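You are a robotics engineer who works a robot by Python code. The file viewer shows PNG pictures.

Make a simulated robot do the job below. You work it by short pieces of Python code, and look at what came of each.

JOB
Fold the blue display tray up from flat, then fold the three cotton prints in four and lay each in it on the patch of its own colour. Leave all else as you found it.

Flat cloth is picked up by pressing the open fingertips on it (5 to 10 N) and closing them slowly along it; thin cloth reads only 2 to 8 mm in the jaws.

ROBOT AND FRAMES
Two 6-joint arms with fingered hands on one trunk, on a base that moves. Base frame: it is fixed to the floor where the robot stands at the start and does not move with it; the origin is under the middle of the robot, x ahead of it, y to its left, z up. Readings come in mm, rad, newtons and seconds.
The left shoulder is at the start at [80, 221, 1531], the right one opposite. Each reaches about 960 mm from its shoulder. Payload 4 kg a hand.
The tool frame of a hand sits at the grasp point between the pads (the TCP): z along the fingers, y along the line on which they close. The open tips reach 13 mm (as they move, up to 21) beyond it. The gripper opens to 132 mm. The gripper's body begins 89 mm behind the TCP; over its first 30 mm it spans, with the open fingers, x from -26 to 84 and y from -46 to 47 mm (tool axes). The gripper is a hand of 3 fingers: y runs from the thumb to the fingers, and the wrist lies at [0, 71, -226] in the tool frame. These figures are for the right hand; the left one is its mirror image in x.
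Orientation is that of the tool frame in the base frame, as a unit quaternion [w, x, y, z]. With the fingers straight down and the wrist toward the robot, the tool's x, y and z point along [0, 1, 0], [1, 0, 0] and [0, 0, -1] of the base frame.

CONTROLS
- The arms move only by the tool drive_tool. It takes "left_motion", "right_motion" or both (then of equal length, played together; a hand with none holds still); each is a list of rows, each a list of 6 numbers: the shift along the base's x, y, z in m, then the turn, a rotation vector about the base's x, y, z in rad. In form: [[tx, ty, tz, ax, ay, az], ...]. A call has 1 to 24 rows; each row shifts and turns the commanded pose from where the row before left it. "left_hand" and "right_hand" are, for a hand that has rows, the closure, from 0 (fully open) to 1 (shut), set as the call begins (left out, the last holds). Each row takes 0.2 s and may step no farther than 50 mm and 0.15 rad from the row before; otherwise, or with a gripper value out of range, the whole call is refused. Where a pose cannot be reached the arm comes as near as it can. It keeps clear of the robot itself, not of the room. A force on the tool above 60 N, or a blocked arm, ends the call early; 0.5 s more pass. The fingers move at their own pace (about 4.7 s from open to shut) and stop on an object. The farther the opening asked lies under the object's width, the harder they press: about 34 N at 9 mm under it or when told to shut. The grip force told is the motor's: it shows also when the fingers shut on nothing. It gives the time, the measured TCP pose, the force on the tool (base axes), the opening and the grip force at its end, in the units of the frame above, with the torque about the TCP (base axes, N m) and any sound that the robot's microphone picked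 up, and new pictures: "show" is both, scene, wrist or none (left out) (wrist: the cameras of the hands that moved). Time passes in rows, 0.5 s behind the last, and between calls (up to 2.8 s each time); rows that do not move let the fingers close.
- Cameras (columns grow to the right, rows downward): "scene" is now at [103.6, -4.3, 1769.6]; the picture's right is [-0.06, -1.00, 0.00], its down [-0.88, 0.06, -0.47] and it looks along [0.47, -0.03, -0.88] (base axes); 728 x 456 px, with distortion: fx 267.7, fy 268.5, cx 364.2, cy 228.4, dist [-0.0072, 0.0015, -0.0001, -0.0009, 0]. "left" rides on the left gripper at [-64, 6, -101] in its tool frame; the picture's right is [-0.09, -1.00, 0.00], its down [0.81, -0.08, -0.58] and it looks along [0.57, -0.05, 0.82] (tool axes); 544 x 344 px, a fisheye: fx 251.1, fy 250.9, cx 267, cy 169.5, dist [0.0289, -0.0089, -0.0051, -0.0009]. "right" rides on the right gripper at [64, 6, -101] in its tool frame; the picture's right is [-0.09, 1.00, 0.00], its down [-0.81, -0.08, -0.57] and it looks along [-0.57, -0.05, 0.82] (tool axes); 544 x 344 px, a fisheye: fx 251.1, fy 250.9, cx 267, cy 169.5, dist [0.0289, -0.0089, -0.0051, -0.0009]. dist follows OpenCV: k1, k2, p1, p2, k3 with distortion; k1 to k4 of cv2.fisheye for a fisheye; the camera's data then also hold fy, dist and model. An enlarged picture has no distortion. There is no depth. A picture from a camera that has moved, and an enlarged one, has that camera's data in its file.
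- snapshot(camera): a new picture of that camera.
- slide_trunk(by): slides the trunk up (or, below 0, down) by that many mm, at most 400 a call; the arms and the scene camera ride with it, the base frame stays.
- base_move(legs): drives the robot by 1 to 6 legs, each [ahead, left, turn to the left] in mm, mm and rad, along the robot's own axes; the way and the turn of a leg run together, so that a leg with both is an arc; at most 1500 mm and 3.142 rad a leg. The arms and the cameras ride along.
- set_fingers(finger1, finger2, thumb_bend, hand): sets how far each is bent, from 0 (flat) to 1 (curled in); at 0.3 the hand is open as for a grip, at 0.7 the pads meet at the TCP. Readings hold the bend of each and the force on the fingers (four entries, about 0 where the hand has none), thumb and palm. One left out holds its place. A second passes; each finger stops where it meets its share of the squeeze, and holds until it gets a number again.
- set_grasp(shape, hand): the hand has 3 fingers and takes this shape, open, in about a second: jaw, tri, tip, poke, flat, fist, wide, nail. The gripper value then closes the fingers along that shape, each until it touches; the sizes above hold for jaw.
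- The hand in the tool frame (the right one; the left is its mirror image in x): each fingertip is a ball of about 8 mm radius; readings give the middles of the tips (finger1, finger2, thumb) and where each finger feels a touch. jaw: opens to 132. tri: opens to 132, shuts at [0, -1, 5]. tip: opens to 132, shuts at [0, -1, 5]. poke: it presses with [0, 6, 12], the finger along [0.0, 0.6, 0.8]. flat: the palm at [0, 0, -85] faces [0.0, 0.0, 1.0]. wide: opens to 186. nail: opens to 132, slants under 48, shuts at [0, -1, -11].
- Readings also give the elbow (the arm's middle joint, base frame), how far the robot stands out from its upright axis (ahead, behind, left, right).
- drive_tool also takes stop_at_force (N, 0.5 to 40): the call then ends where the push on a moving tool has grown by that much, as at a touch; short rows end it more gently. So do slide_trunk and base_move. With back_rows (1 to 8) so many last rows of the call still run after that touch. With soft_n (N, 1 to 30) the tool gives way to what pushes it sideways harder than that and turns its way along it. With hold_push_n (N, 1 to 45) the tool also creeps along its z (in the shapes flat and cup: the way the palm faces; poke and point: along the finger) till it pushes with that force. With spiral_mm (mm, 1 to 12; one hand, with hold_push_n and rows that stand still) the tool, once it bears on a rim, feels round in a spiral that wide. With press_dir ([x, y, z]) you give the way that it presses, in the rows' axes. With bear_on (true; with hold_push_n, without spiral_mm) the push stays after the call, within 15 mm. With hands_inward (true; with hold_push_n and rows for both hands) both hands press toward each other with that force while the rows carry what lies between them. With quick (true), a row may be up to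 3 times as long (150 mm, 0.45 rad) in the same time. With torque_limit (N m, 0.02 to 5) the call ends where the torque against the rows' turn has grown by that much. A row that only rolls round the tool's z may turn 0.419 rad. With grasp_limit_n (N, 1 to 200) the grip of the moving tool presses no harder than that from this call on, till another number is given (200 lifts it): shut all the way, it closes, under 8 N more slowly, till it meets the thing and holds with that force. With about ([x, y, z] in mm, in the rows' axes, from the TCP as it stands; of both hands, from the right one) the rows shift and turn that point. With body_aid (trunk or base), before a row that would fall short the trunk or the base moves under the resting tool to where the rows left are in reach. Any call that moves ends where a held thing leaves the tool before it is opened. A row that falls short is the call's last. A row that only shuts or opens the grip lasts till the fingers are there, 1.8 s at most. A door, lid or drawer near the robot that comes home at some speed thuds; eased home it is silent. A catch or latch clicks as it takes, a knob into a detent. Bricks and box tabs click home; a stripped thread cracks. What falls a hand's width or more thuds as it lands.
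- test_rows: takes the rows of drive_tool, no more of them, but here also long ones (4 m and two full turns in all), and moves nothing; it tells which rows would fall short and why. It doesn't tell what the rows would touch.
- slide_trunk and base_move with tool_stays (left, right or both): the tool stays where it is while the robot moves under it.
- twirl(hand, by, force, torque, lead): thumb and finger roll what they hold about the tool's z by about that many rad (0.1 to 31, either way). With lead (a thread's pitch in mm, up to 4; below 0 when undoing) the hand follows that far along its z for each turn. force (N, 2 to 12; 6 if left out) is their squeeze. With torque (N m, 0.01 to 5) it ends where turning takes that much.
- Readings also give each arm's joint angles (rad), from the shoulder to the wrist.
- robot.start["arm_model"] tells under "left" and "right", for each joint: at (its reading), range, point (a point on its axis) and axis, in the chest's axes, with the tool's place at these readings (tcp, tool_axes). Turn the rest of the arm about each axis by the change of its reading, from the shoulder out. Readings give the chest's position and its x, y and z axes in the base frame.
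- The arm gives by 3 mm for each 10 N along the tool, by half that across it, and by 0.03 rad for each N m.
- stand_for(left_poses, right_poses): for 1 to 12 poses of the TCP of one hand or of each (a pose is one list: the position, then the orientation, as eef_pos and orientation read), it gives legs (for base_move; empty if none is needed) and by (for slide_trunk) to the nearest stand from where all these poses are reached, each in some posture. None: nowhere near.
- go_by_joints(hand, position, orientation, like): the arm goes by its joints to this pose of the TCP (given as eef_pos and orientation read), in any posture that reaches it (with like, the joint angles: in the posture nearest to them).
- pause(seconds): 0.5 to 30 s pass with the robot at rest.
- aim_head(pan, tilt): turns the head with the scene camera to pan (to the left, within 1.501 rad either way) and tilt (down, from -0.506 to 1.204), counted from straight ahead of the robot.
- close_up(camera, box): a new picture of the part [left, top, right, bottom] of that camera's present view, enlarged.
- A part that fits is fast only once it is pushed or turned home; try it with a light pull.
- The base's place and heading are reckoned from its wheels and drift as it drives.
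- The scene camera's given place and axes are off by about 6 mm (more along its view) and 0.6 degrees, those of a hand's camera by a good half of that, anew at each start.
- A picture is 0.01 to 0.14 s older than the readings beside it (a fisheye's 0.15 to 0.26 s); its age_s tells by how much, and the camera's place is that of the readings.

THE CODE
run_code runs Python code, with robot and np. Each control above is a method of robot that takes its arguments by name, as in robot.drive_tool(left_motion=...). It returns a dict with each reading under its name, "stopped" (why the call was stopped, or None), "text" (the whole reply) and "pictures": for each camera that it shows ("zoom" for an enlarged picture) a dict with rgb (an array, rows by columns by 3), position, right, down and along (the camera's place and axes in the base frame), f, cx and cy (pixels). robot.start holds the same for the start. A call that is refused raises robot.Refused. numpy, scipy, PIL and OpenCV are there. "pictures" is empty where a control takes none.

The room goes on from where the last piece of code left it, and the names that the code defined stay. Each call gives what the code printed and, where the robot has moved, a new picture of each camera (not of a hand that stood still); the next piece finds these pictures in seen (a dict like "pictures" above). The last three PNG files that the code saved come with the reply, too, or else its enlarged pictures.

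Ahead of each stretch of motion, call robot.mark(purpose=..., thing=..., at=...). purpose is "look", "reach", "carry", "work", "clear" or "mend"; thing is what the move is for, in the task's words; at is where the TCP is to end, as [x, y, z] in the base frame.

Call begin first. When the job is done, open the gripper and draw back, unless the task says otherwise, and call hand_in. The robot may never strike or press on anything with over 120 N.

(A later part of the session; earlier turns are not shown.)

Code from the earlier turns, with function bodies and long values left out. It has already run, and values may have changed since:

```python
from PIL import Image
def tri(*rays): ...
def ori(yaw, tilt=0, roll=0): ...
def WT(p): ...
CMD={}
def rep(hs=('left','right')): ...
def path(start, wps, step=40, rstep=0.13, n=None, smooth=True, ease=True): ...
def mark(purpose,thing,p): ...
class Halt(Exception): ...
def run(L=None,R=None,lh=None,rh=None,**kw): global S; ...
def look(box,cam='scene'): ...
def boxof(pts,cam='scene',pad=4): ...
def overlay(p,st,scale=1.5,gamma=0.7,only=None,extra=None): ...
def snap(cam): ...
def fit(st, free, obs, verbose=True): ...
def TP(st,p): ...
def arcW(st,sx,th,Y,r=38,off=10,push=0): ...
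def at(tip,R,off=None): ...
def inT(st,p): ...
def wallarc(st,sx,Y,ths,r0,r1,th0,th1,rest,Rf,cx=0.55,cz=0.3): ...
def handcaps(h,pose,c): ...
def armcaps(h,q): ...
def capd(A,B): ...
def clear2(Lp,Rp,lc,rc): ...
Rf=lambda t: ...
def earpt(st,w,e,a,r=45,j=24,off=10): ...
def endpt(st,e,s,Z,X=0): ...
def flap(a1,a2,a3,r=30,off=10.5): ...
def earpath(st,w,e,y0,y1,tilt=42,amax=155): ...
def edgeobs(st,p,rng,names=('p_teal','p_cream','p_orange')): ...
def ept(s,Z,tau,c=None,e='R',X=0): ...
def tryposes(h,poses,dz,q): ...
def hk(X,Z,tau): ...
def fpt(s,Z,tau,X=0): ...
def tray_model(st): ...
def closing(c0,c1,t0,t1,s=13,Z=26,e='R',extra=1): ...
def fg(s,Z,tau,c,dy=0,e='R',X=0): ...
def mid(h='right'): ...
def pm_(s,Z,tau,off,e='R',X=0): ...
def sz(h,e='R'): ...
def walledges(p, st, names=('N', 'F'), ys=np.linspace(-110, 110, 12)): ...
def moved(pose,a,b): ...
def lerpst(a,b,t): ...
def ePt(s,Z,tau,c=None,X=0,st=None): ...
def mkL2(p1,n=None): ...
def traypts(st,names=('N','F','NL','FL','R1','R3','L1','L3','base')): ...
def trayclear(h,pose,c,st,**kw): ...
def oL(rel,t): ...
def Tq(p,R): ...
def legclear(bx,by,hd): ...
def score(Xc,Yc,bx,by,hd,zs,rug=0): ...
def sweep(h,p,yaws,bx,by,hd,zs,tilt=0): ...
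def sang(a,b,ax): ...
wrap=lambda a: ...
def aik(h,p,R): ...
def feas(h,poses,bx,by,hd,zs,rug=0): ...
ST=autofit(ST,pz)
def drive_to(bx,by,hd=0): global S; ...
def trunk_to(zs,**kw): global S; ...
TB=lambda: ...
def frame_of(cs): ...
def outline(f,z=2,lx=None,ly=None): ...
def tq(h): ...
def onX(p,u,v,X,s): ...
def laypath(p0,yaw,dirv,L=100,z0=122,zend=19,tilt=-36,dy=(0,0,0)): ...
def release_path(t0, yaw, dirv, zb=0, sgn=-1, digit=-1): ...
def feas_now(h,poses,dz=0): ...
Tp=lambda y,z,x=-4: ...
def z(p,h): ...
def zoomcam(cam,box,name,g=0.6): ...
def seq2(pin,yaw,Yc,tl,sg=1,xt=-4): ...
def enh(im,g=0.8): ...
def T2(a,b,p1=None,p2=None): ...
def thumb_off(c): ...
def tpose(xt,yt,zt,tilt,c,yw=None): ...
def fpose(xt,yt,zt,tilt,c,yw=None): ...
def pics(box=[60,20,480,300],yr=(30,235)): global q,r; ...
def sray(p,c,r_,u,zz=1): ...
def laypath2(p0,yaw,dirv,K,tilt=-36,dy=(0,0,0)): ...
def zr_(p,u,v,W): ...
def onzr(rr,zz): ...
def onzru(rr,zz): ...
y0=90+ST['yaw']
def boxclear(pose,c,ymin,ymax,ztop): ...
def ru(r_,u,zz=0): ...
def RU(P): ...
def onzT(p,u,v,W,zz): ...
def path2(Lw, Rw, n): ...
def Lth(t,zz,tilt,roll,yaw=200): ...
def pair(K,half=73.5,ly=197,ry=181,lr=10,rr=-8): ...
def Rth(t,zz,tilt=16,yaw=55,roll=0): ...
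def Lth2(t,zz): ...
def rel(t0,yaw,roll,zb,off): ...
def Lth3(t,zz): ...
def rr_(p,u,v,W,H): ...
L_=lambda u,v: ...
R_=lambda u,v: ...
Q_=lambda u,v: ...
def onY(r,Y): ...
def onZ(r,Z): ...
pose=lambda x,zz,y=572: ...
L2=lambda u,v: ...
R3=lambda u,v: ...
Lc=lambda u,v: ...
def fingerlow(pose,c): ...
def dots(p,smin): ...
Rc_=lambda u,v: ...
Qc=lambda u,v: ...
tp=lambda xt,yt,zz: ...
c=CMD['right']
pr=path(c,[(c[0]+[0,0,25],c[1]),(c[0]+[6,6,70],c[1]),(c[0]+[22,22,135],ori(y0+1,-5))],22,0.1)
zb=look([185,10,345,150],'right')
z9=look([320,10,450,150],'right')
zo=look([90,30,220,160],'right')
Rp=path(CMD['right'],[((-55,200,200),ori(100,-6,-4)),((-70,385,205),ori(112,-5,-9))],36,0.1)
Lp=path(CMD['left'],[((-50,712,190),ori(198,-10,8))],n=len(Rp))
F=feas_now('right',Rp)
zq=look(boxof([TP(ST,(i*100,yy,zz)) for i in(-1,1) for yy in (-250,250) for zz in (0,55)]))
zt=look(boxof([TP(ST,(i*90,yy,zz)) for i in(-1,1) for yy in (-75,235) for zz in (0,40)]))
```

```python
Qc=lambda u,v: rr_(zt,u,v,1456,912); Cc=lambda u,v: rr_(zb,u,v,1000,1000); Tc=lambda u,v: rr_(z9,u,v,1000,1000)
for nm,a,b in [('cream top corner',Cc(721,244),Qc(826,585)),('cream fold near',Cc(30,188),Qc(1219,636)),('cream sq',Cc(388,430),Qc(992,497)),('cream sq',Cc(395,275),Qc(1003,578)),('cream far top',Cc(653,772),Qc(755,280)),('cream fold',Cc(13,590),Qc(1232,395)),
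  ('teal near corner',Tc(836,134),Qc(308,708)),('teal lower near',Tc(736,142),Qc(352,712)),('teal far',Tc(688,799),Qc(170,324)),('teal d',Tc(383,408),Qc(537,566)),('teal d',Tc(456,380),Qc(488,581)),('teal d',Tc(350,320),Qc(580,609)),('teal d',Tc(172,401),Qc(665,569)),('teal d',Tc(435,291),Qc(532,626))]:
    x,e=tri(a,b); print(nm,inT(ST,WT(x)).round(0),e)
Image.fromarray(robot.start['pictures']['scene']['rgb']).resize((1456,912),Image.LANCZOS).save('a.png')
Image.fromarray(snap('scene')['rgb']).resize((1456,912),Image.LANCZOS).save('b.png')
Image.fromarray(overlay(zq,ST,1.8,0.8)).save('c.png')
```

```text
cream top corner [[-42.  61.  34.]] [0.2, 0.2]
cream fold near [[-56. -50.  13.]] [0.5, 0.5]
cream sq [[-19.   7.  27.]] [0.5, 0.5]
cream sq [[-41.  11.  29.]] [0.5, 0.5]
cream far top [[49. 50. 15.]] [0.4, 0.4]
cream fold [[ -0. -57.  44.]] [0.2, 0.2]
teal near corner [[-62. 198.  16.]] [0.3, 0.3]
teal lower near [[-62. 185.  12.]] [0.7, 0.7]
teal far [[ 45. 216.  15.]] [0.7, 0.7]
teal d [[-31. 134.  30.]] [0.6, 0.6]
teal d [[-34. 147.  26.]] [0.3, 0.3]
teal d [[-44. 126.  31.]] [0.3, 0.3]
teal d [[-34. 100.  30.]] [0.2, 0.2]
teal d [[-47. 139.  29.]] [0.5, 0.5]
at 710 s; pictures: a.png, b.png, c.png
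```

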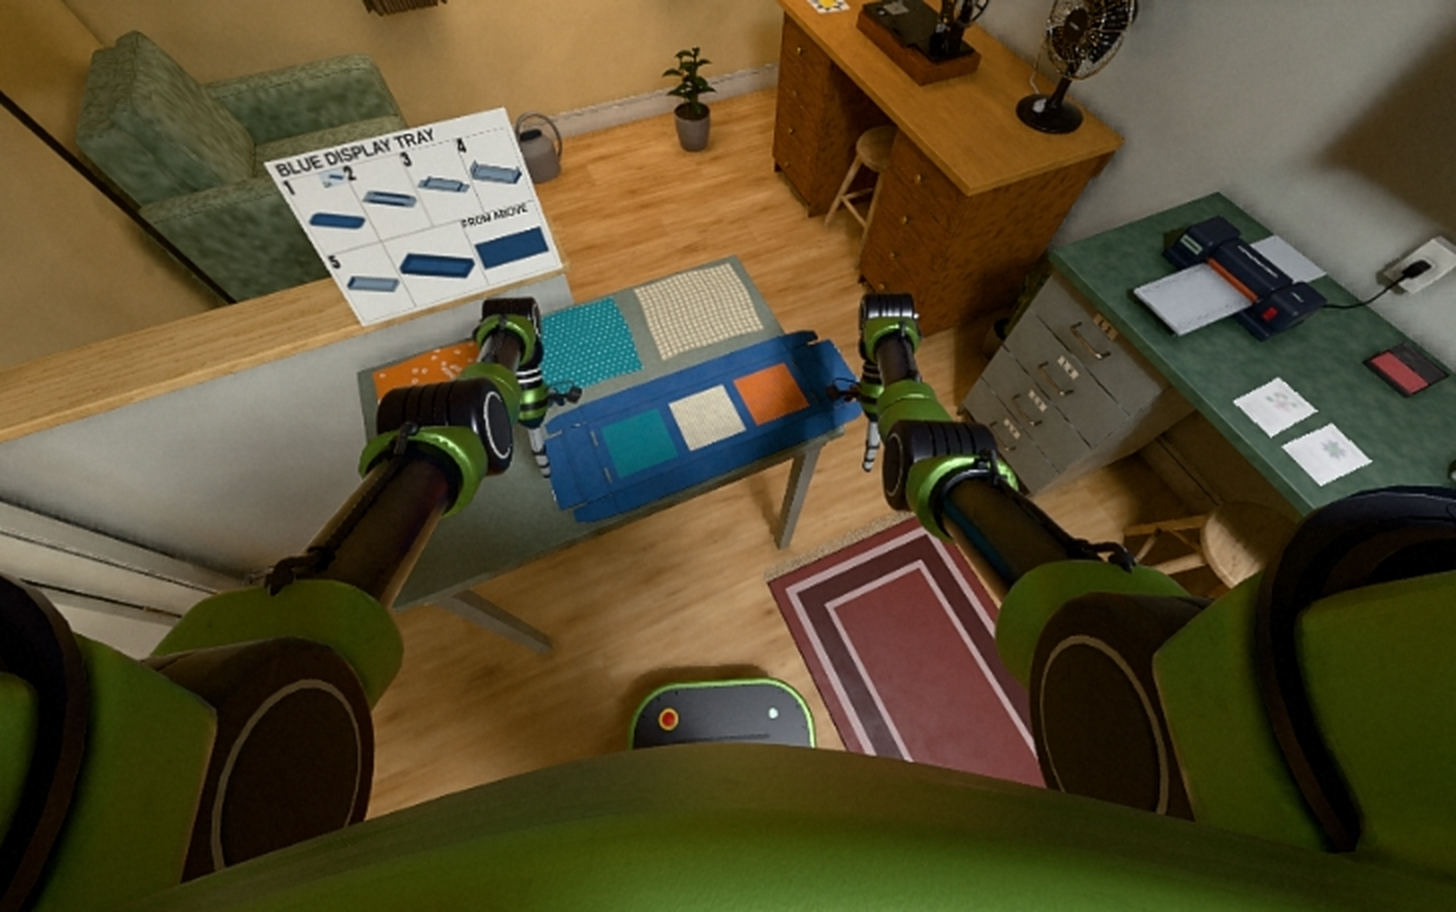

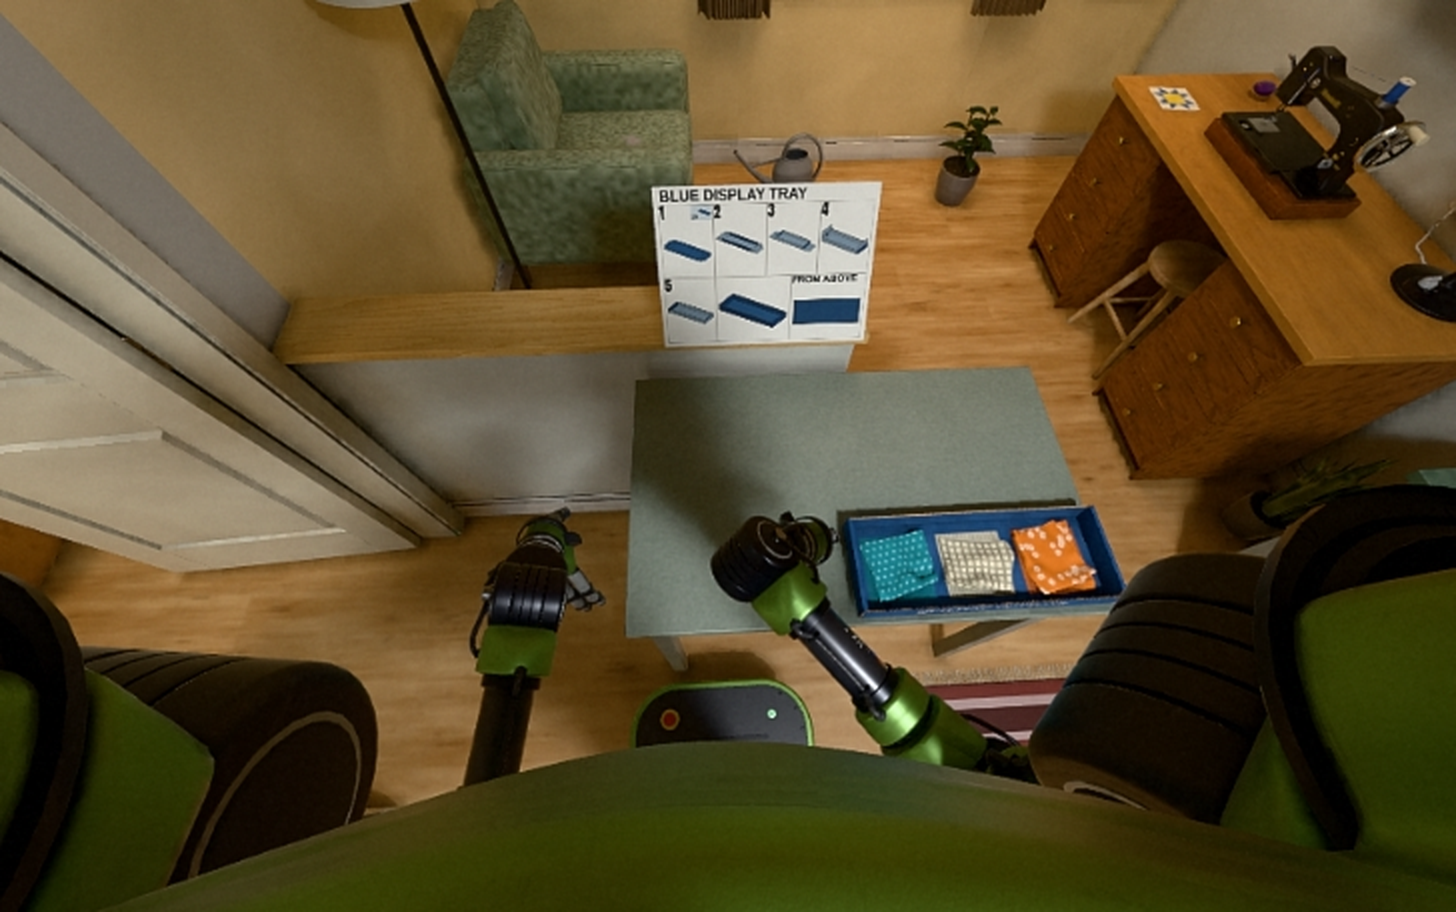

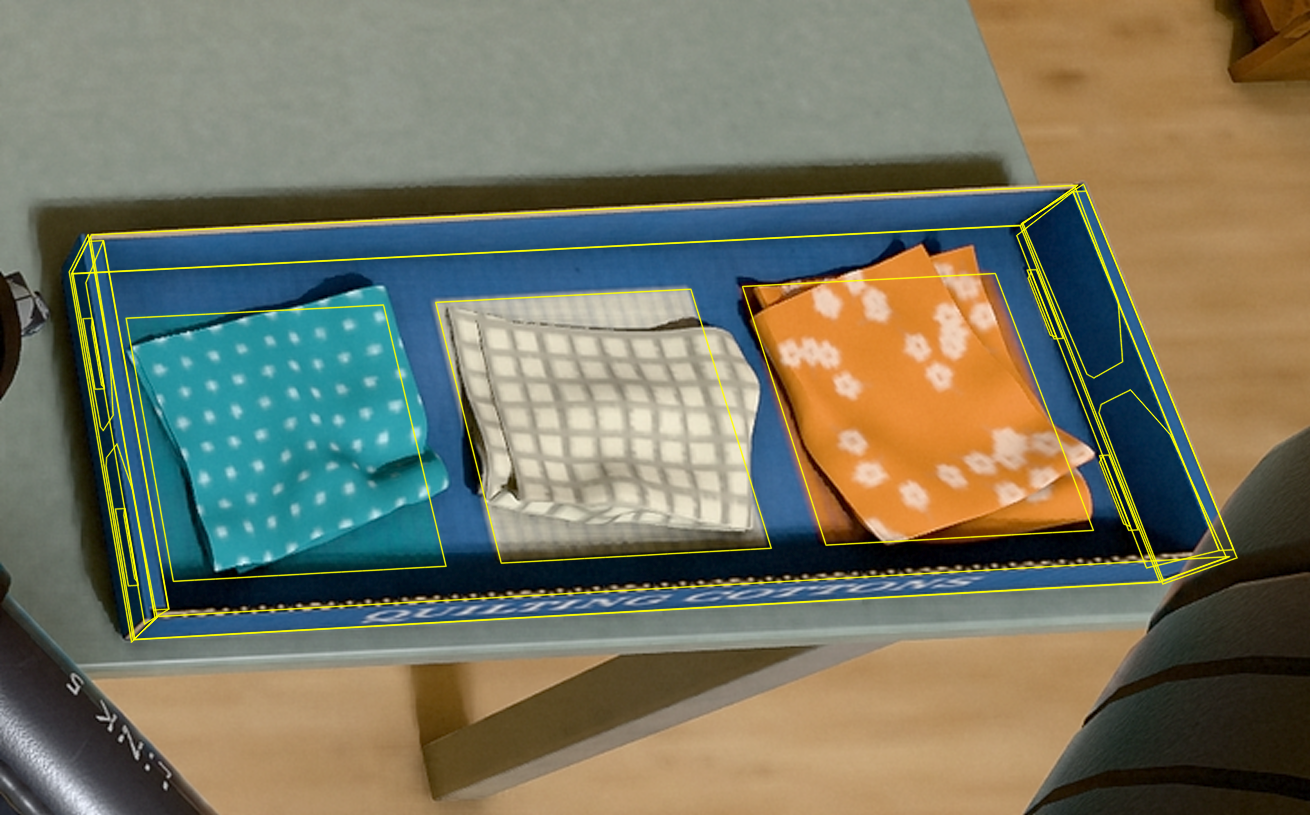

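```python
zf=look(boxof([TP(ST,(i*62,yy,zz)) for i in(-1,1) for yy in (-80,10) for zz in (0,45)])); Image.fromarray(enh(zf['rgb'],1.3)).resize((1456,912),Image.LANCZOS).save('a.png')
Image.fromarray(enh(zb['rgb'],1.5)).resize((1000,1000),Image.LANCZOS).save('b.png')
rows_c=[[(62,228),(147,235),(224,240)],[(66,328),(148,330),(227,338)],[(70,415),(157,418),(235,423)],[(78,497),(165,505),(238,508)],[(97,577),(172,583),(245,585)],[(115,647),(188,648),(255,647)],[(126,708),(203,703),(270,703)]]
rows_q=[[(1197,610),(1153,603),(1107,595)],[(1197,560),(1150,555),(1105,548)],[(1193,508),(1140,505),(1095,500)],[(1185,458),(1135,452),(1085,452)],[(1172,408),(1122,405),(1075,402)],[(1160,362),(1105,362),(1058,362)],[(1148,322),(1093,325),(1045,327)]]
for a,b in zip(rows_c,rows_q):
    print([(inT(ST,WT(tri(Cc(*u),Qc(*v))[0])).round(0).tolist()[0],tri(Cc(*u),Qc(*v))[1][0]) for u,v in zip(a,b)])
for u,v in [((33,565),(1215,412)),((50,640),(1200,365))]:
    x,e=tri(Cc(*u),Qc(*v)); print(inT(ST,WT(x)).round(0),e)
```

```text
[([-50.0, -44.0, 17.0], 0.1), ([-49.0, -28.0, 25.0], 0.8), ([-47.0, -15.0, 30.0], 0.4)]
[([-36.0, -48.0, 17.0], 0.7), ([-36.0, -31.0, 25.0], 0.9), ([-35.0, -17.0, 31.0], 1.0)]
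[([-23.0, -49.0, 21.0], 0.5), ([-23.0, -32.0, 27.0], 0.6), ([-23.0, -17.0, 33.0], 0.7)]
[([-10.0, -50.0, 23.0], 0.2), ([-11.0, -31.0, 35.0], 0.5), ([-9.0, -20.0, 30.0], 0.6)]
[([2.0, -49.0, 28.0], 0.2), ([4.0, -35.0, 29.0], 0.3), ([4.0, -21.0, 31.0], 0.1)]
[([13.0, -46.0, 33.0], 0.0), ([17.0, -36.0, 25.0], 0.1), ([18.0, -24.0, 24.0], 0.0)]
[([26.0, -49.0, 29.0], 0.2), ([27.0, -35.0, 27.0], 0.1), ([28.0, -22.0, 25.0], 0.3)]
[[ -1. -58.  31.]] [0.2, 0.2]
[[ 15. -64.  21.]] [0.1, 0.1]
at 710 s; pictures: a.png, b.png
```

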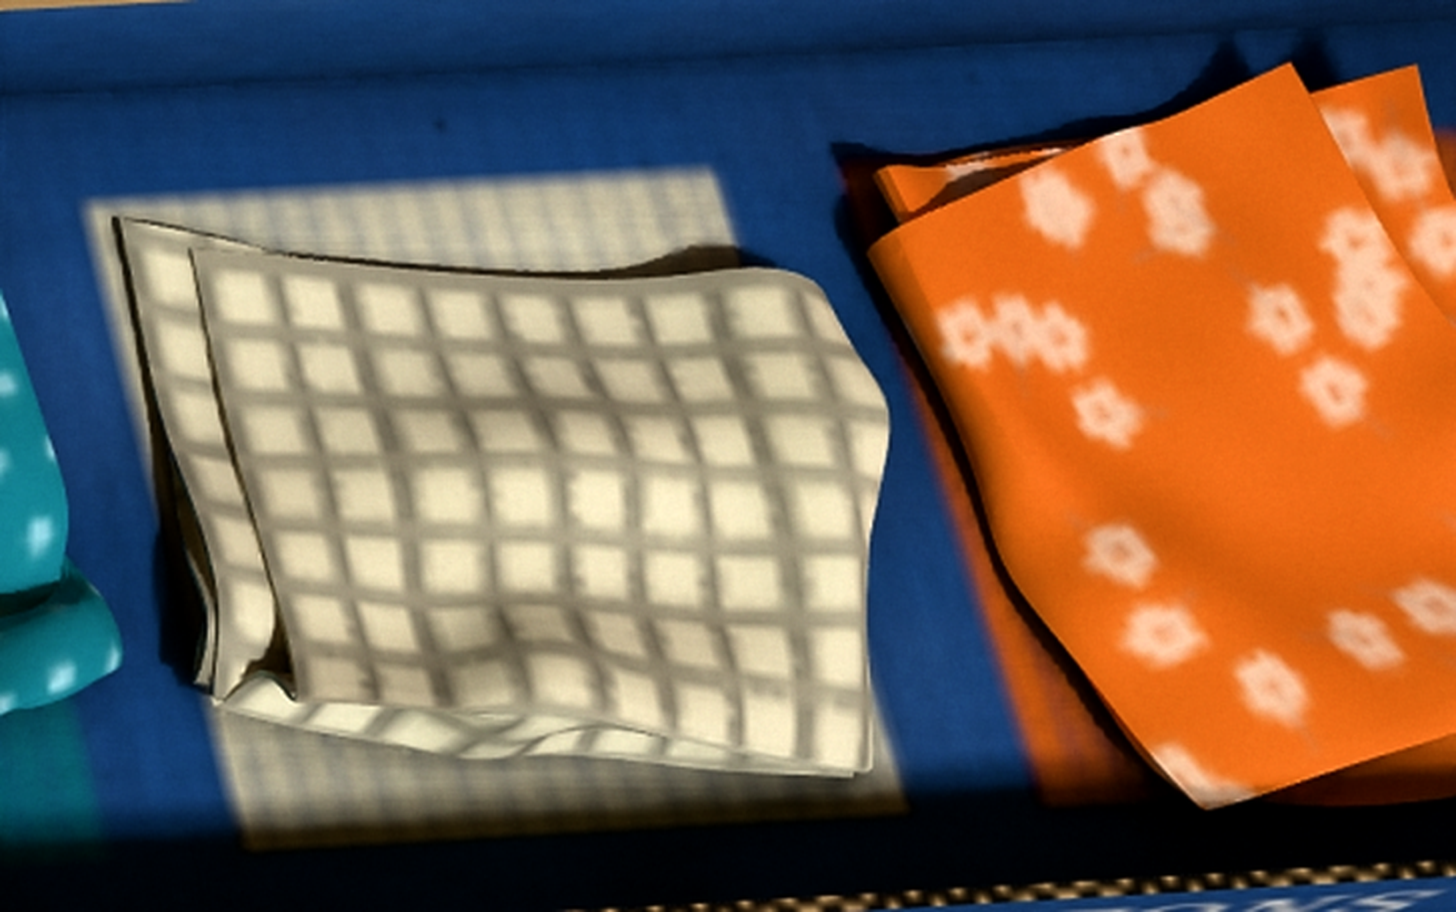

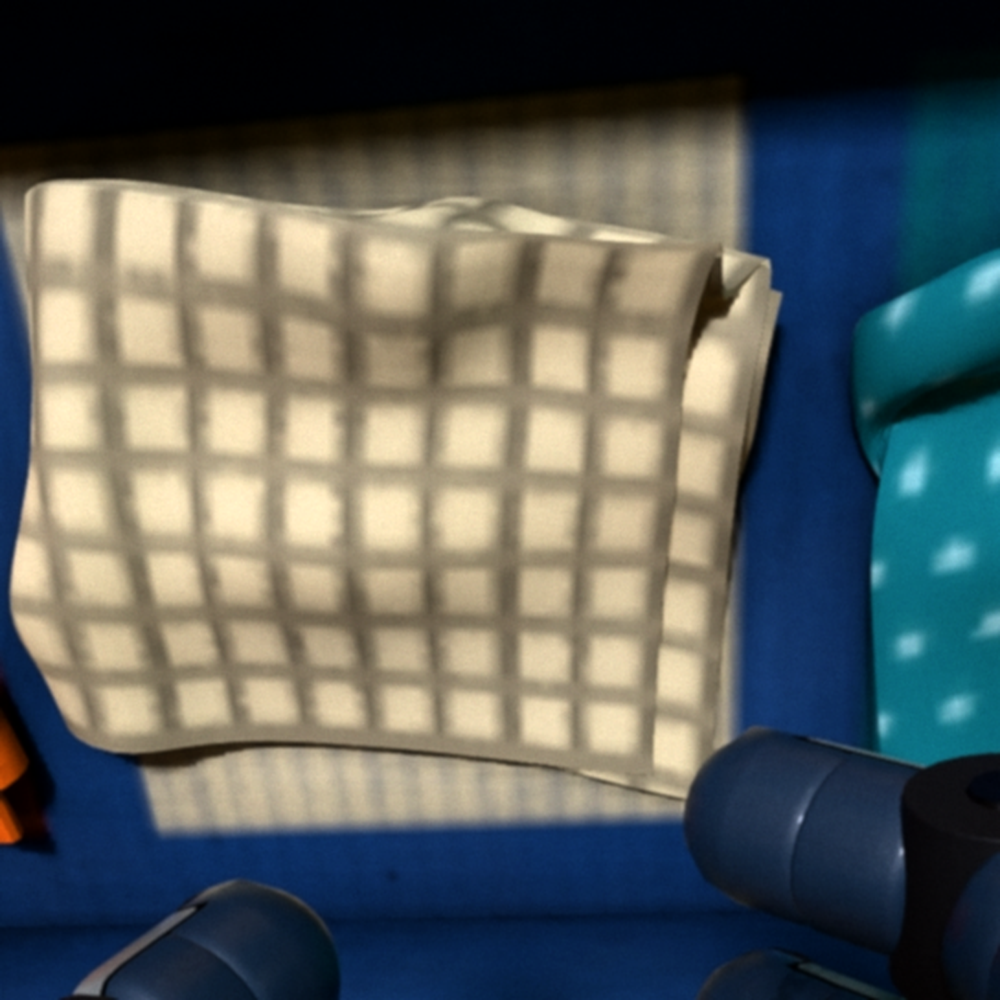

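Request:
hand_in()

```text
Handed in.
```

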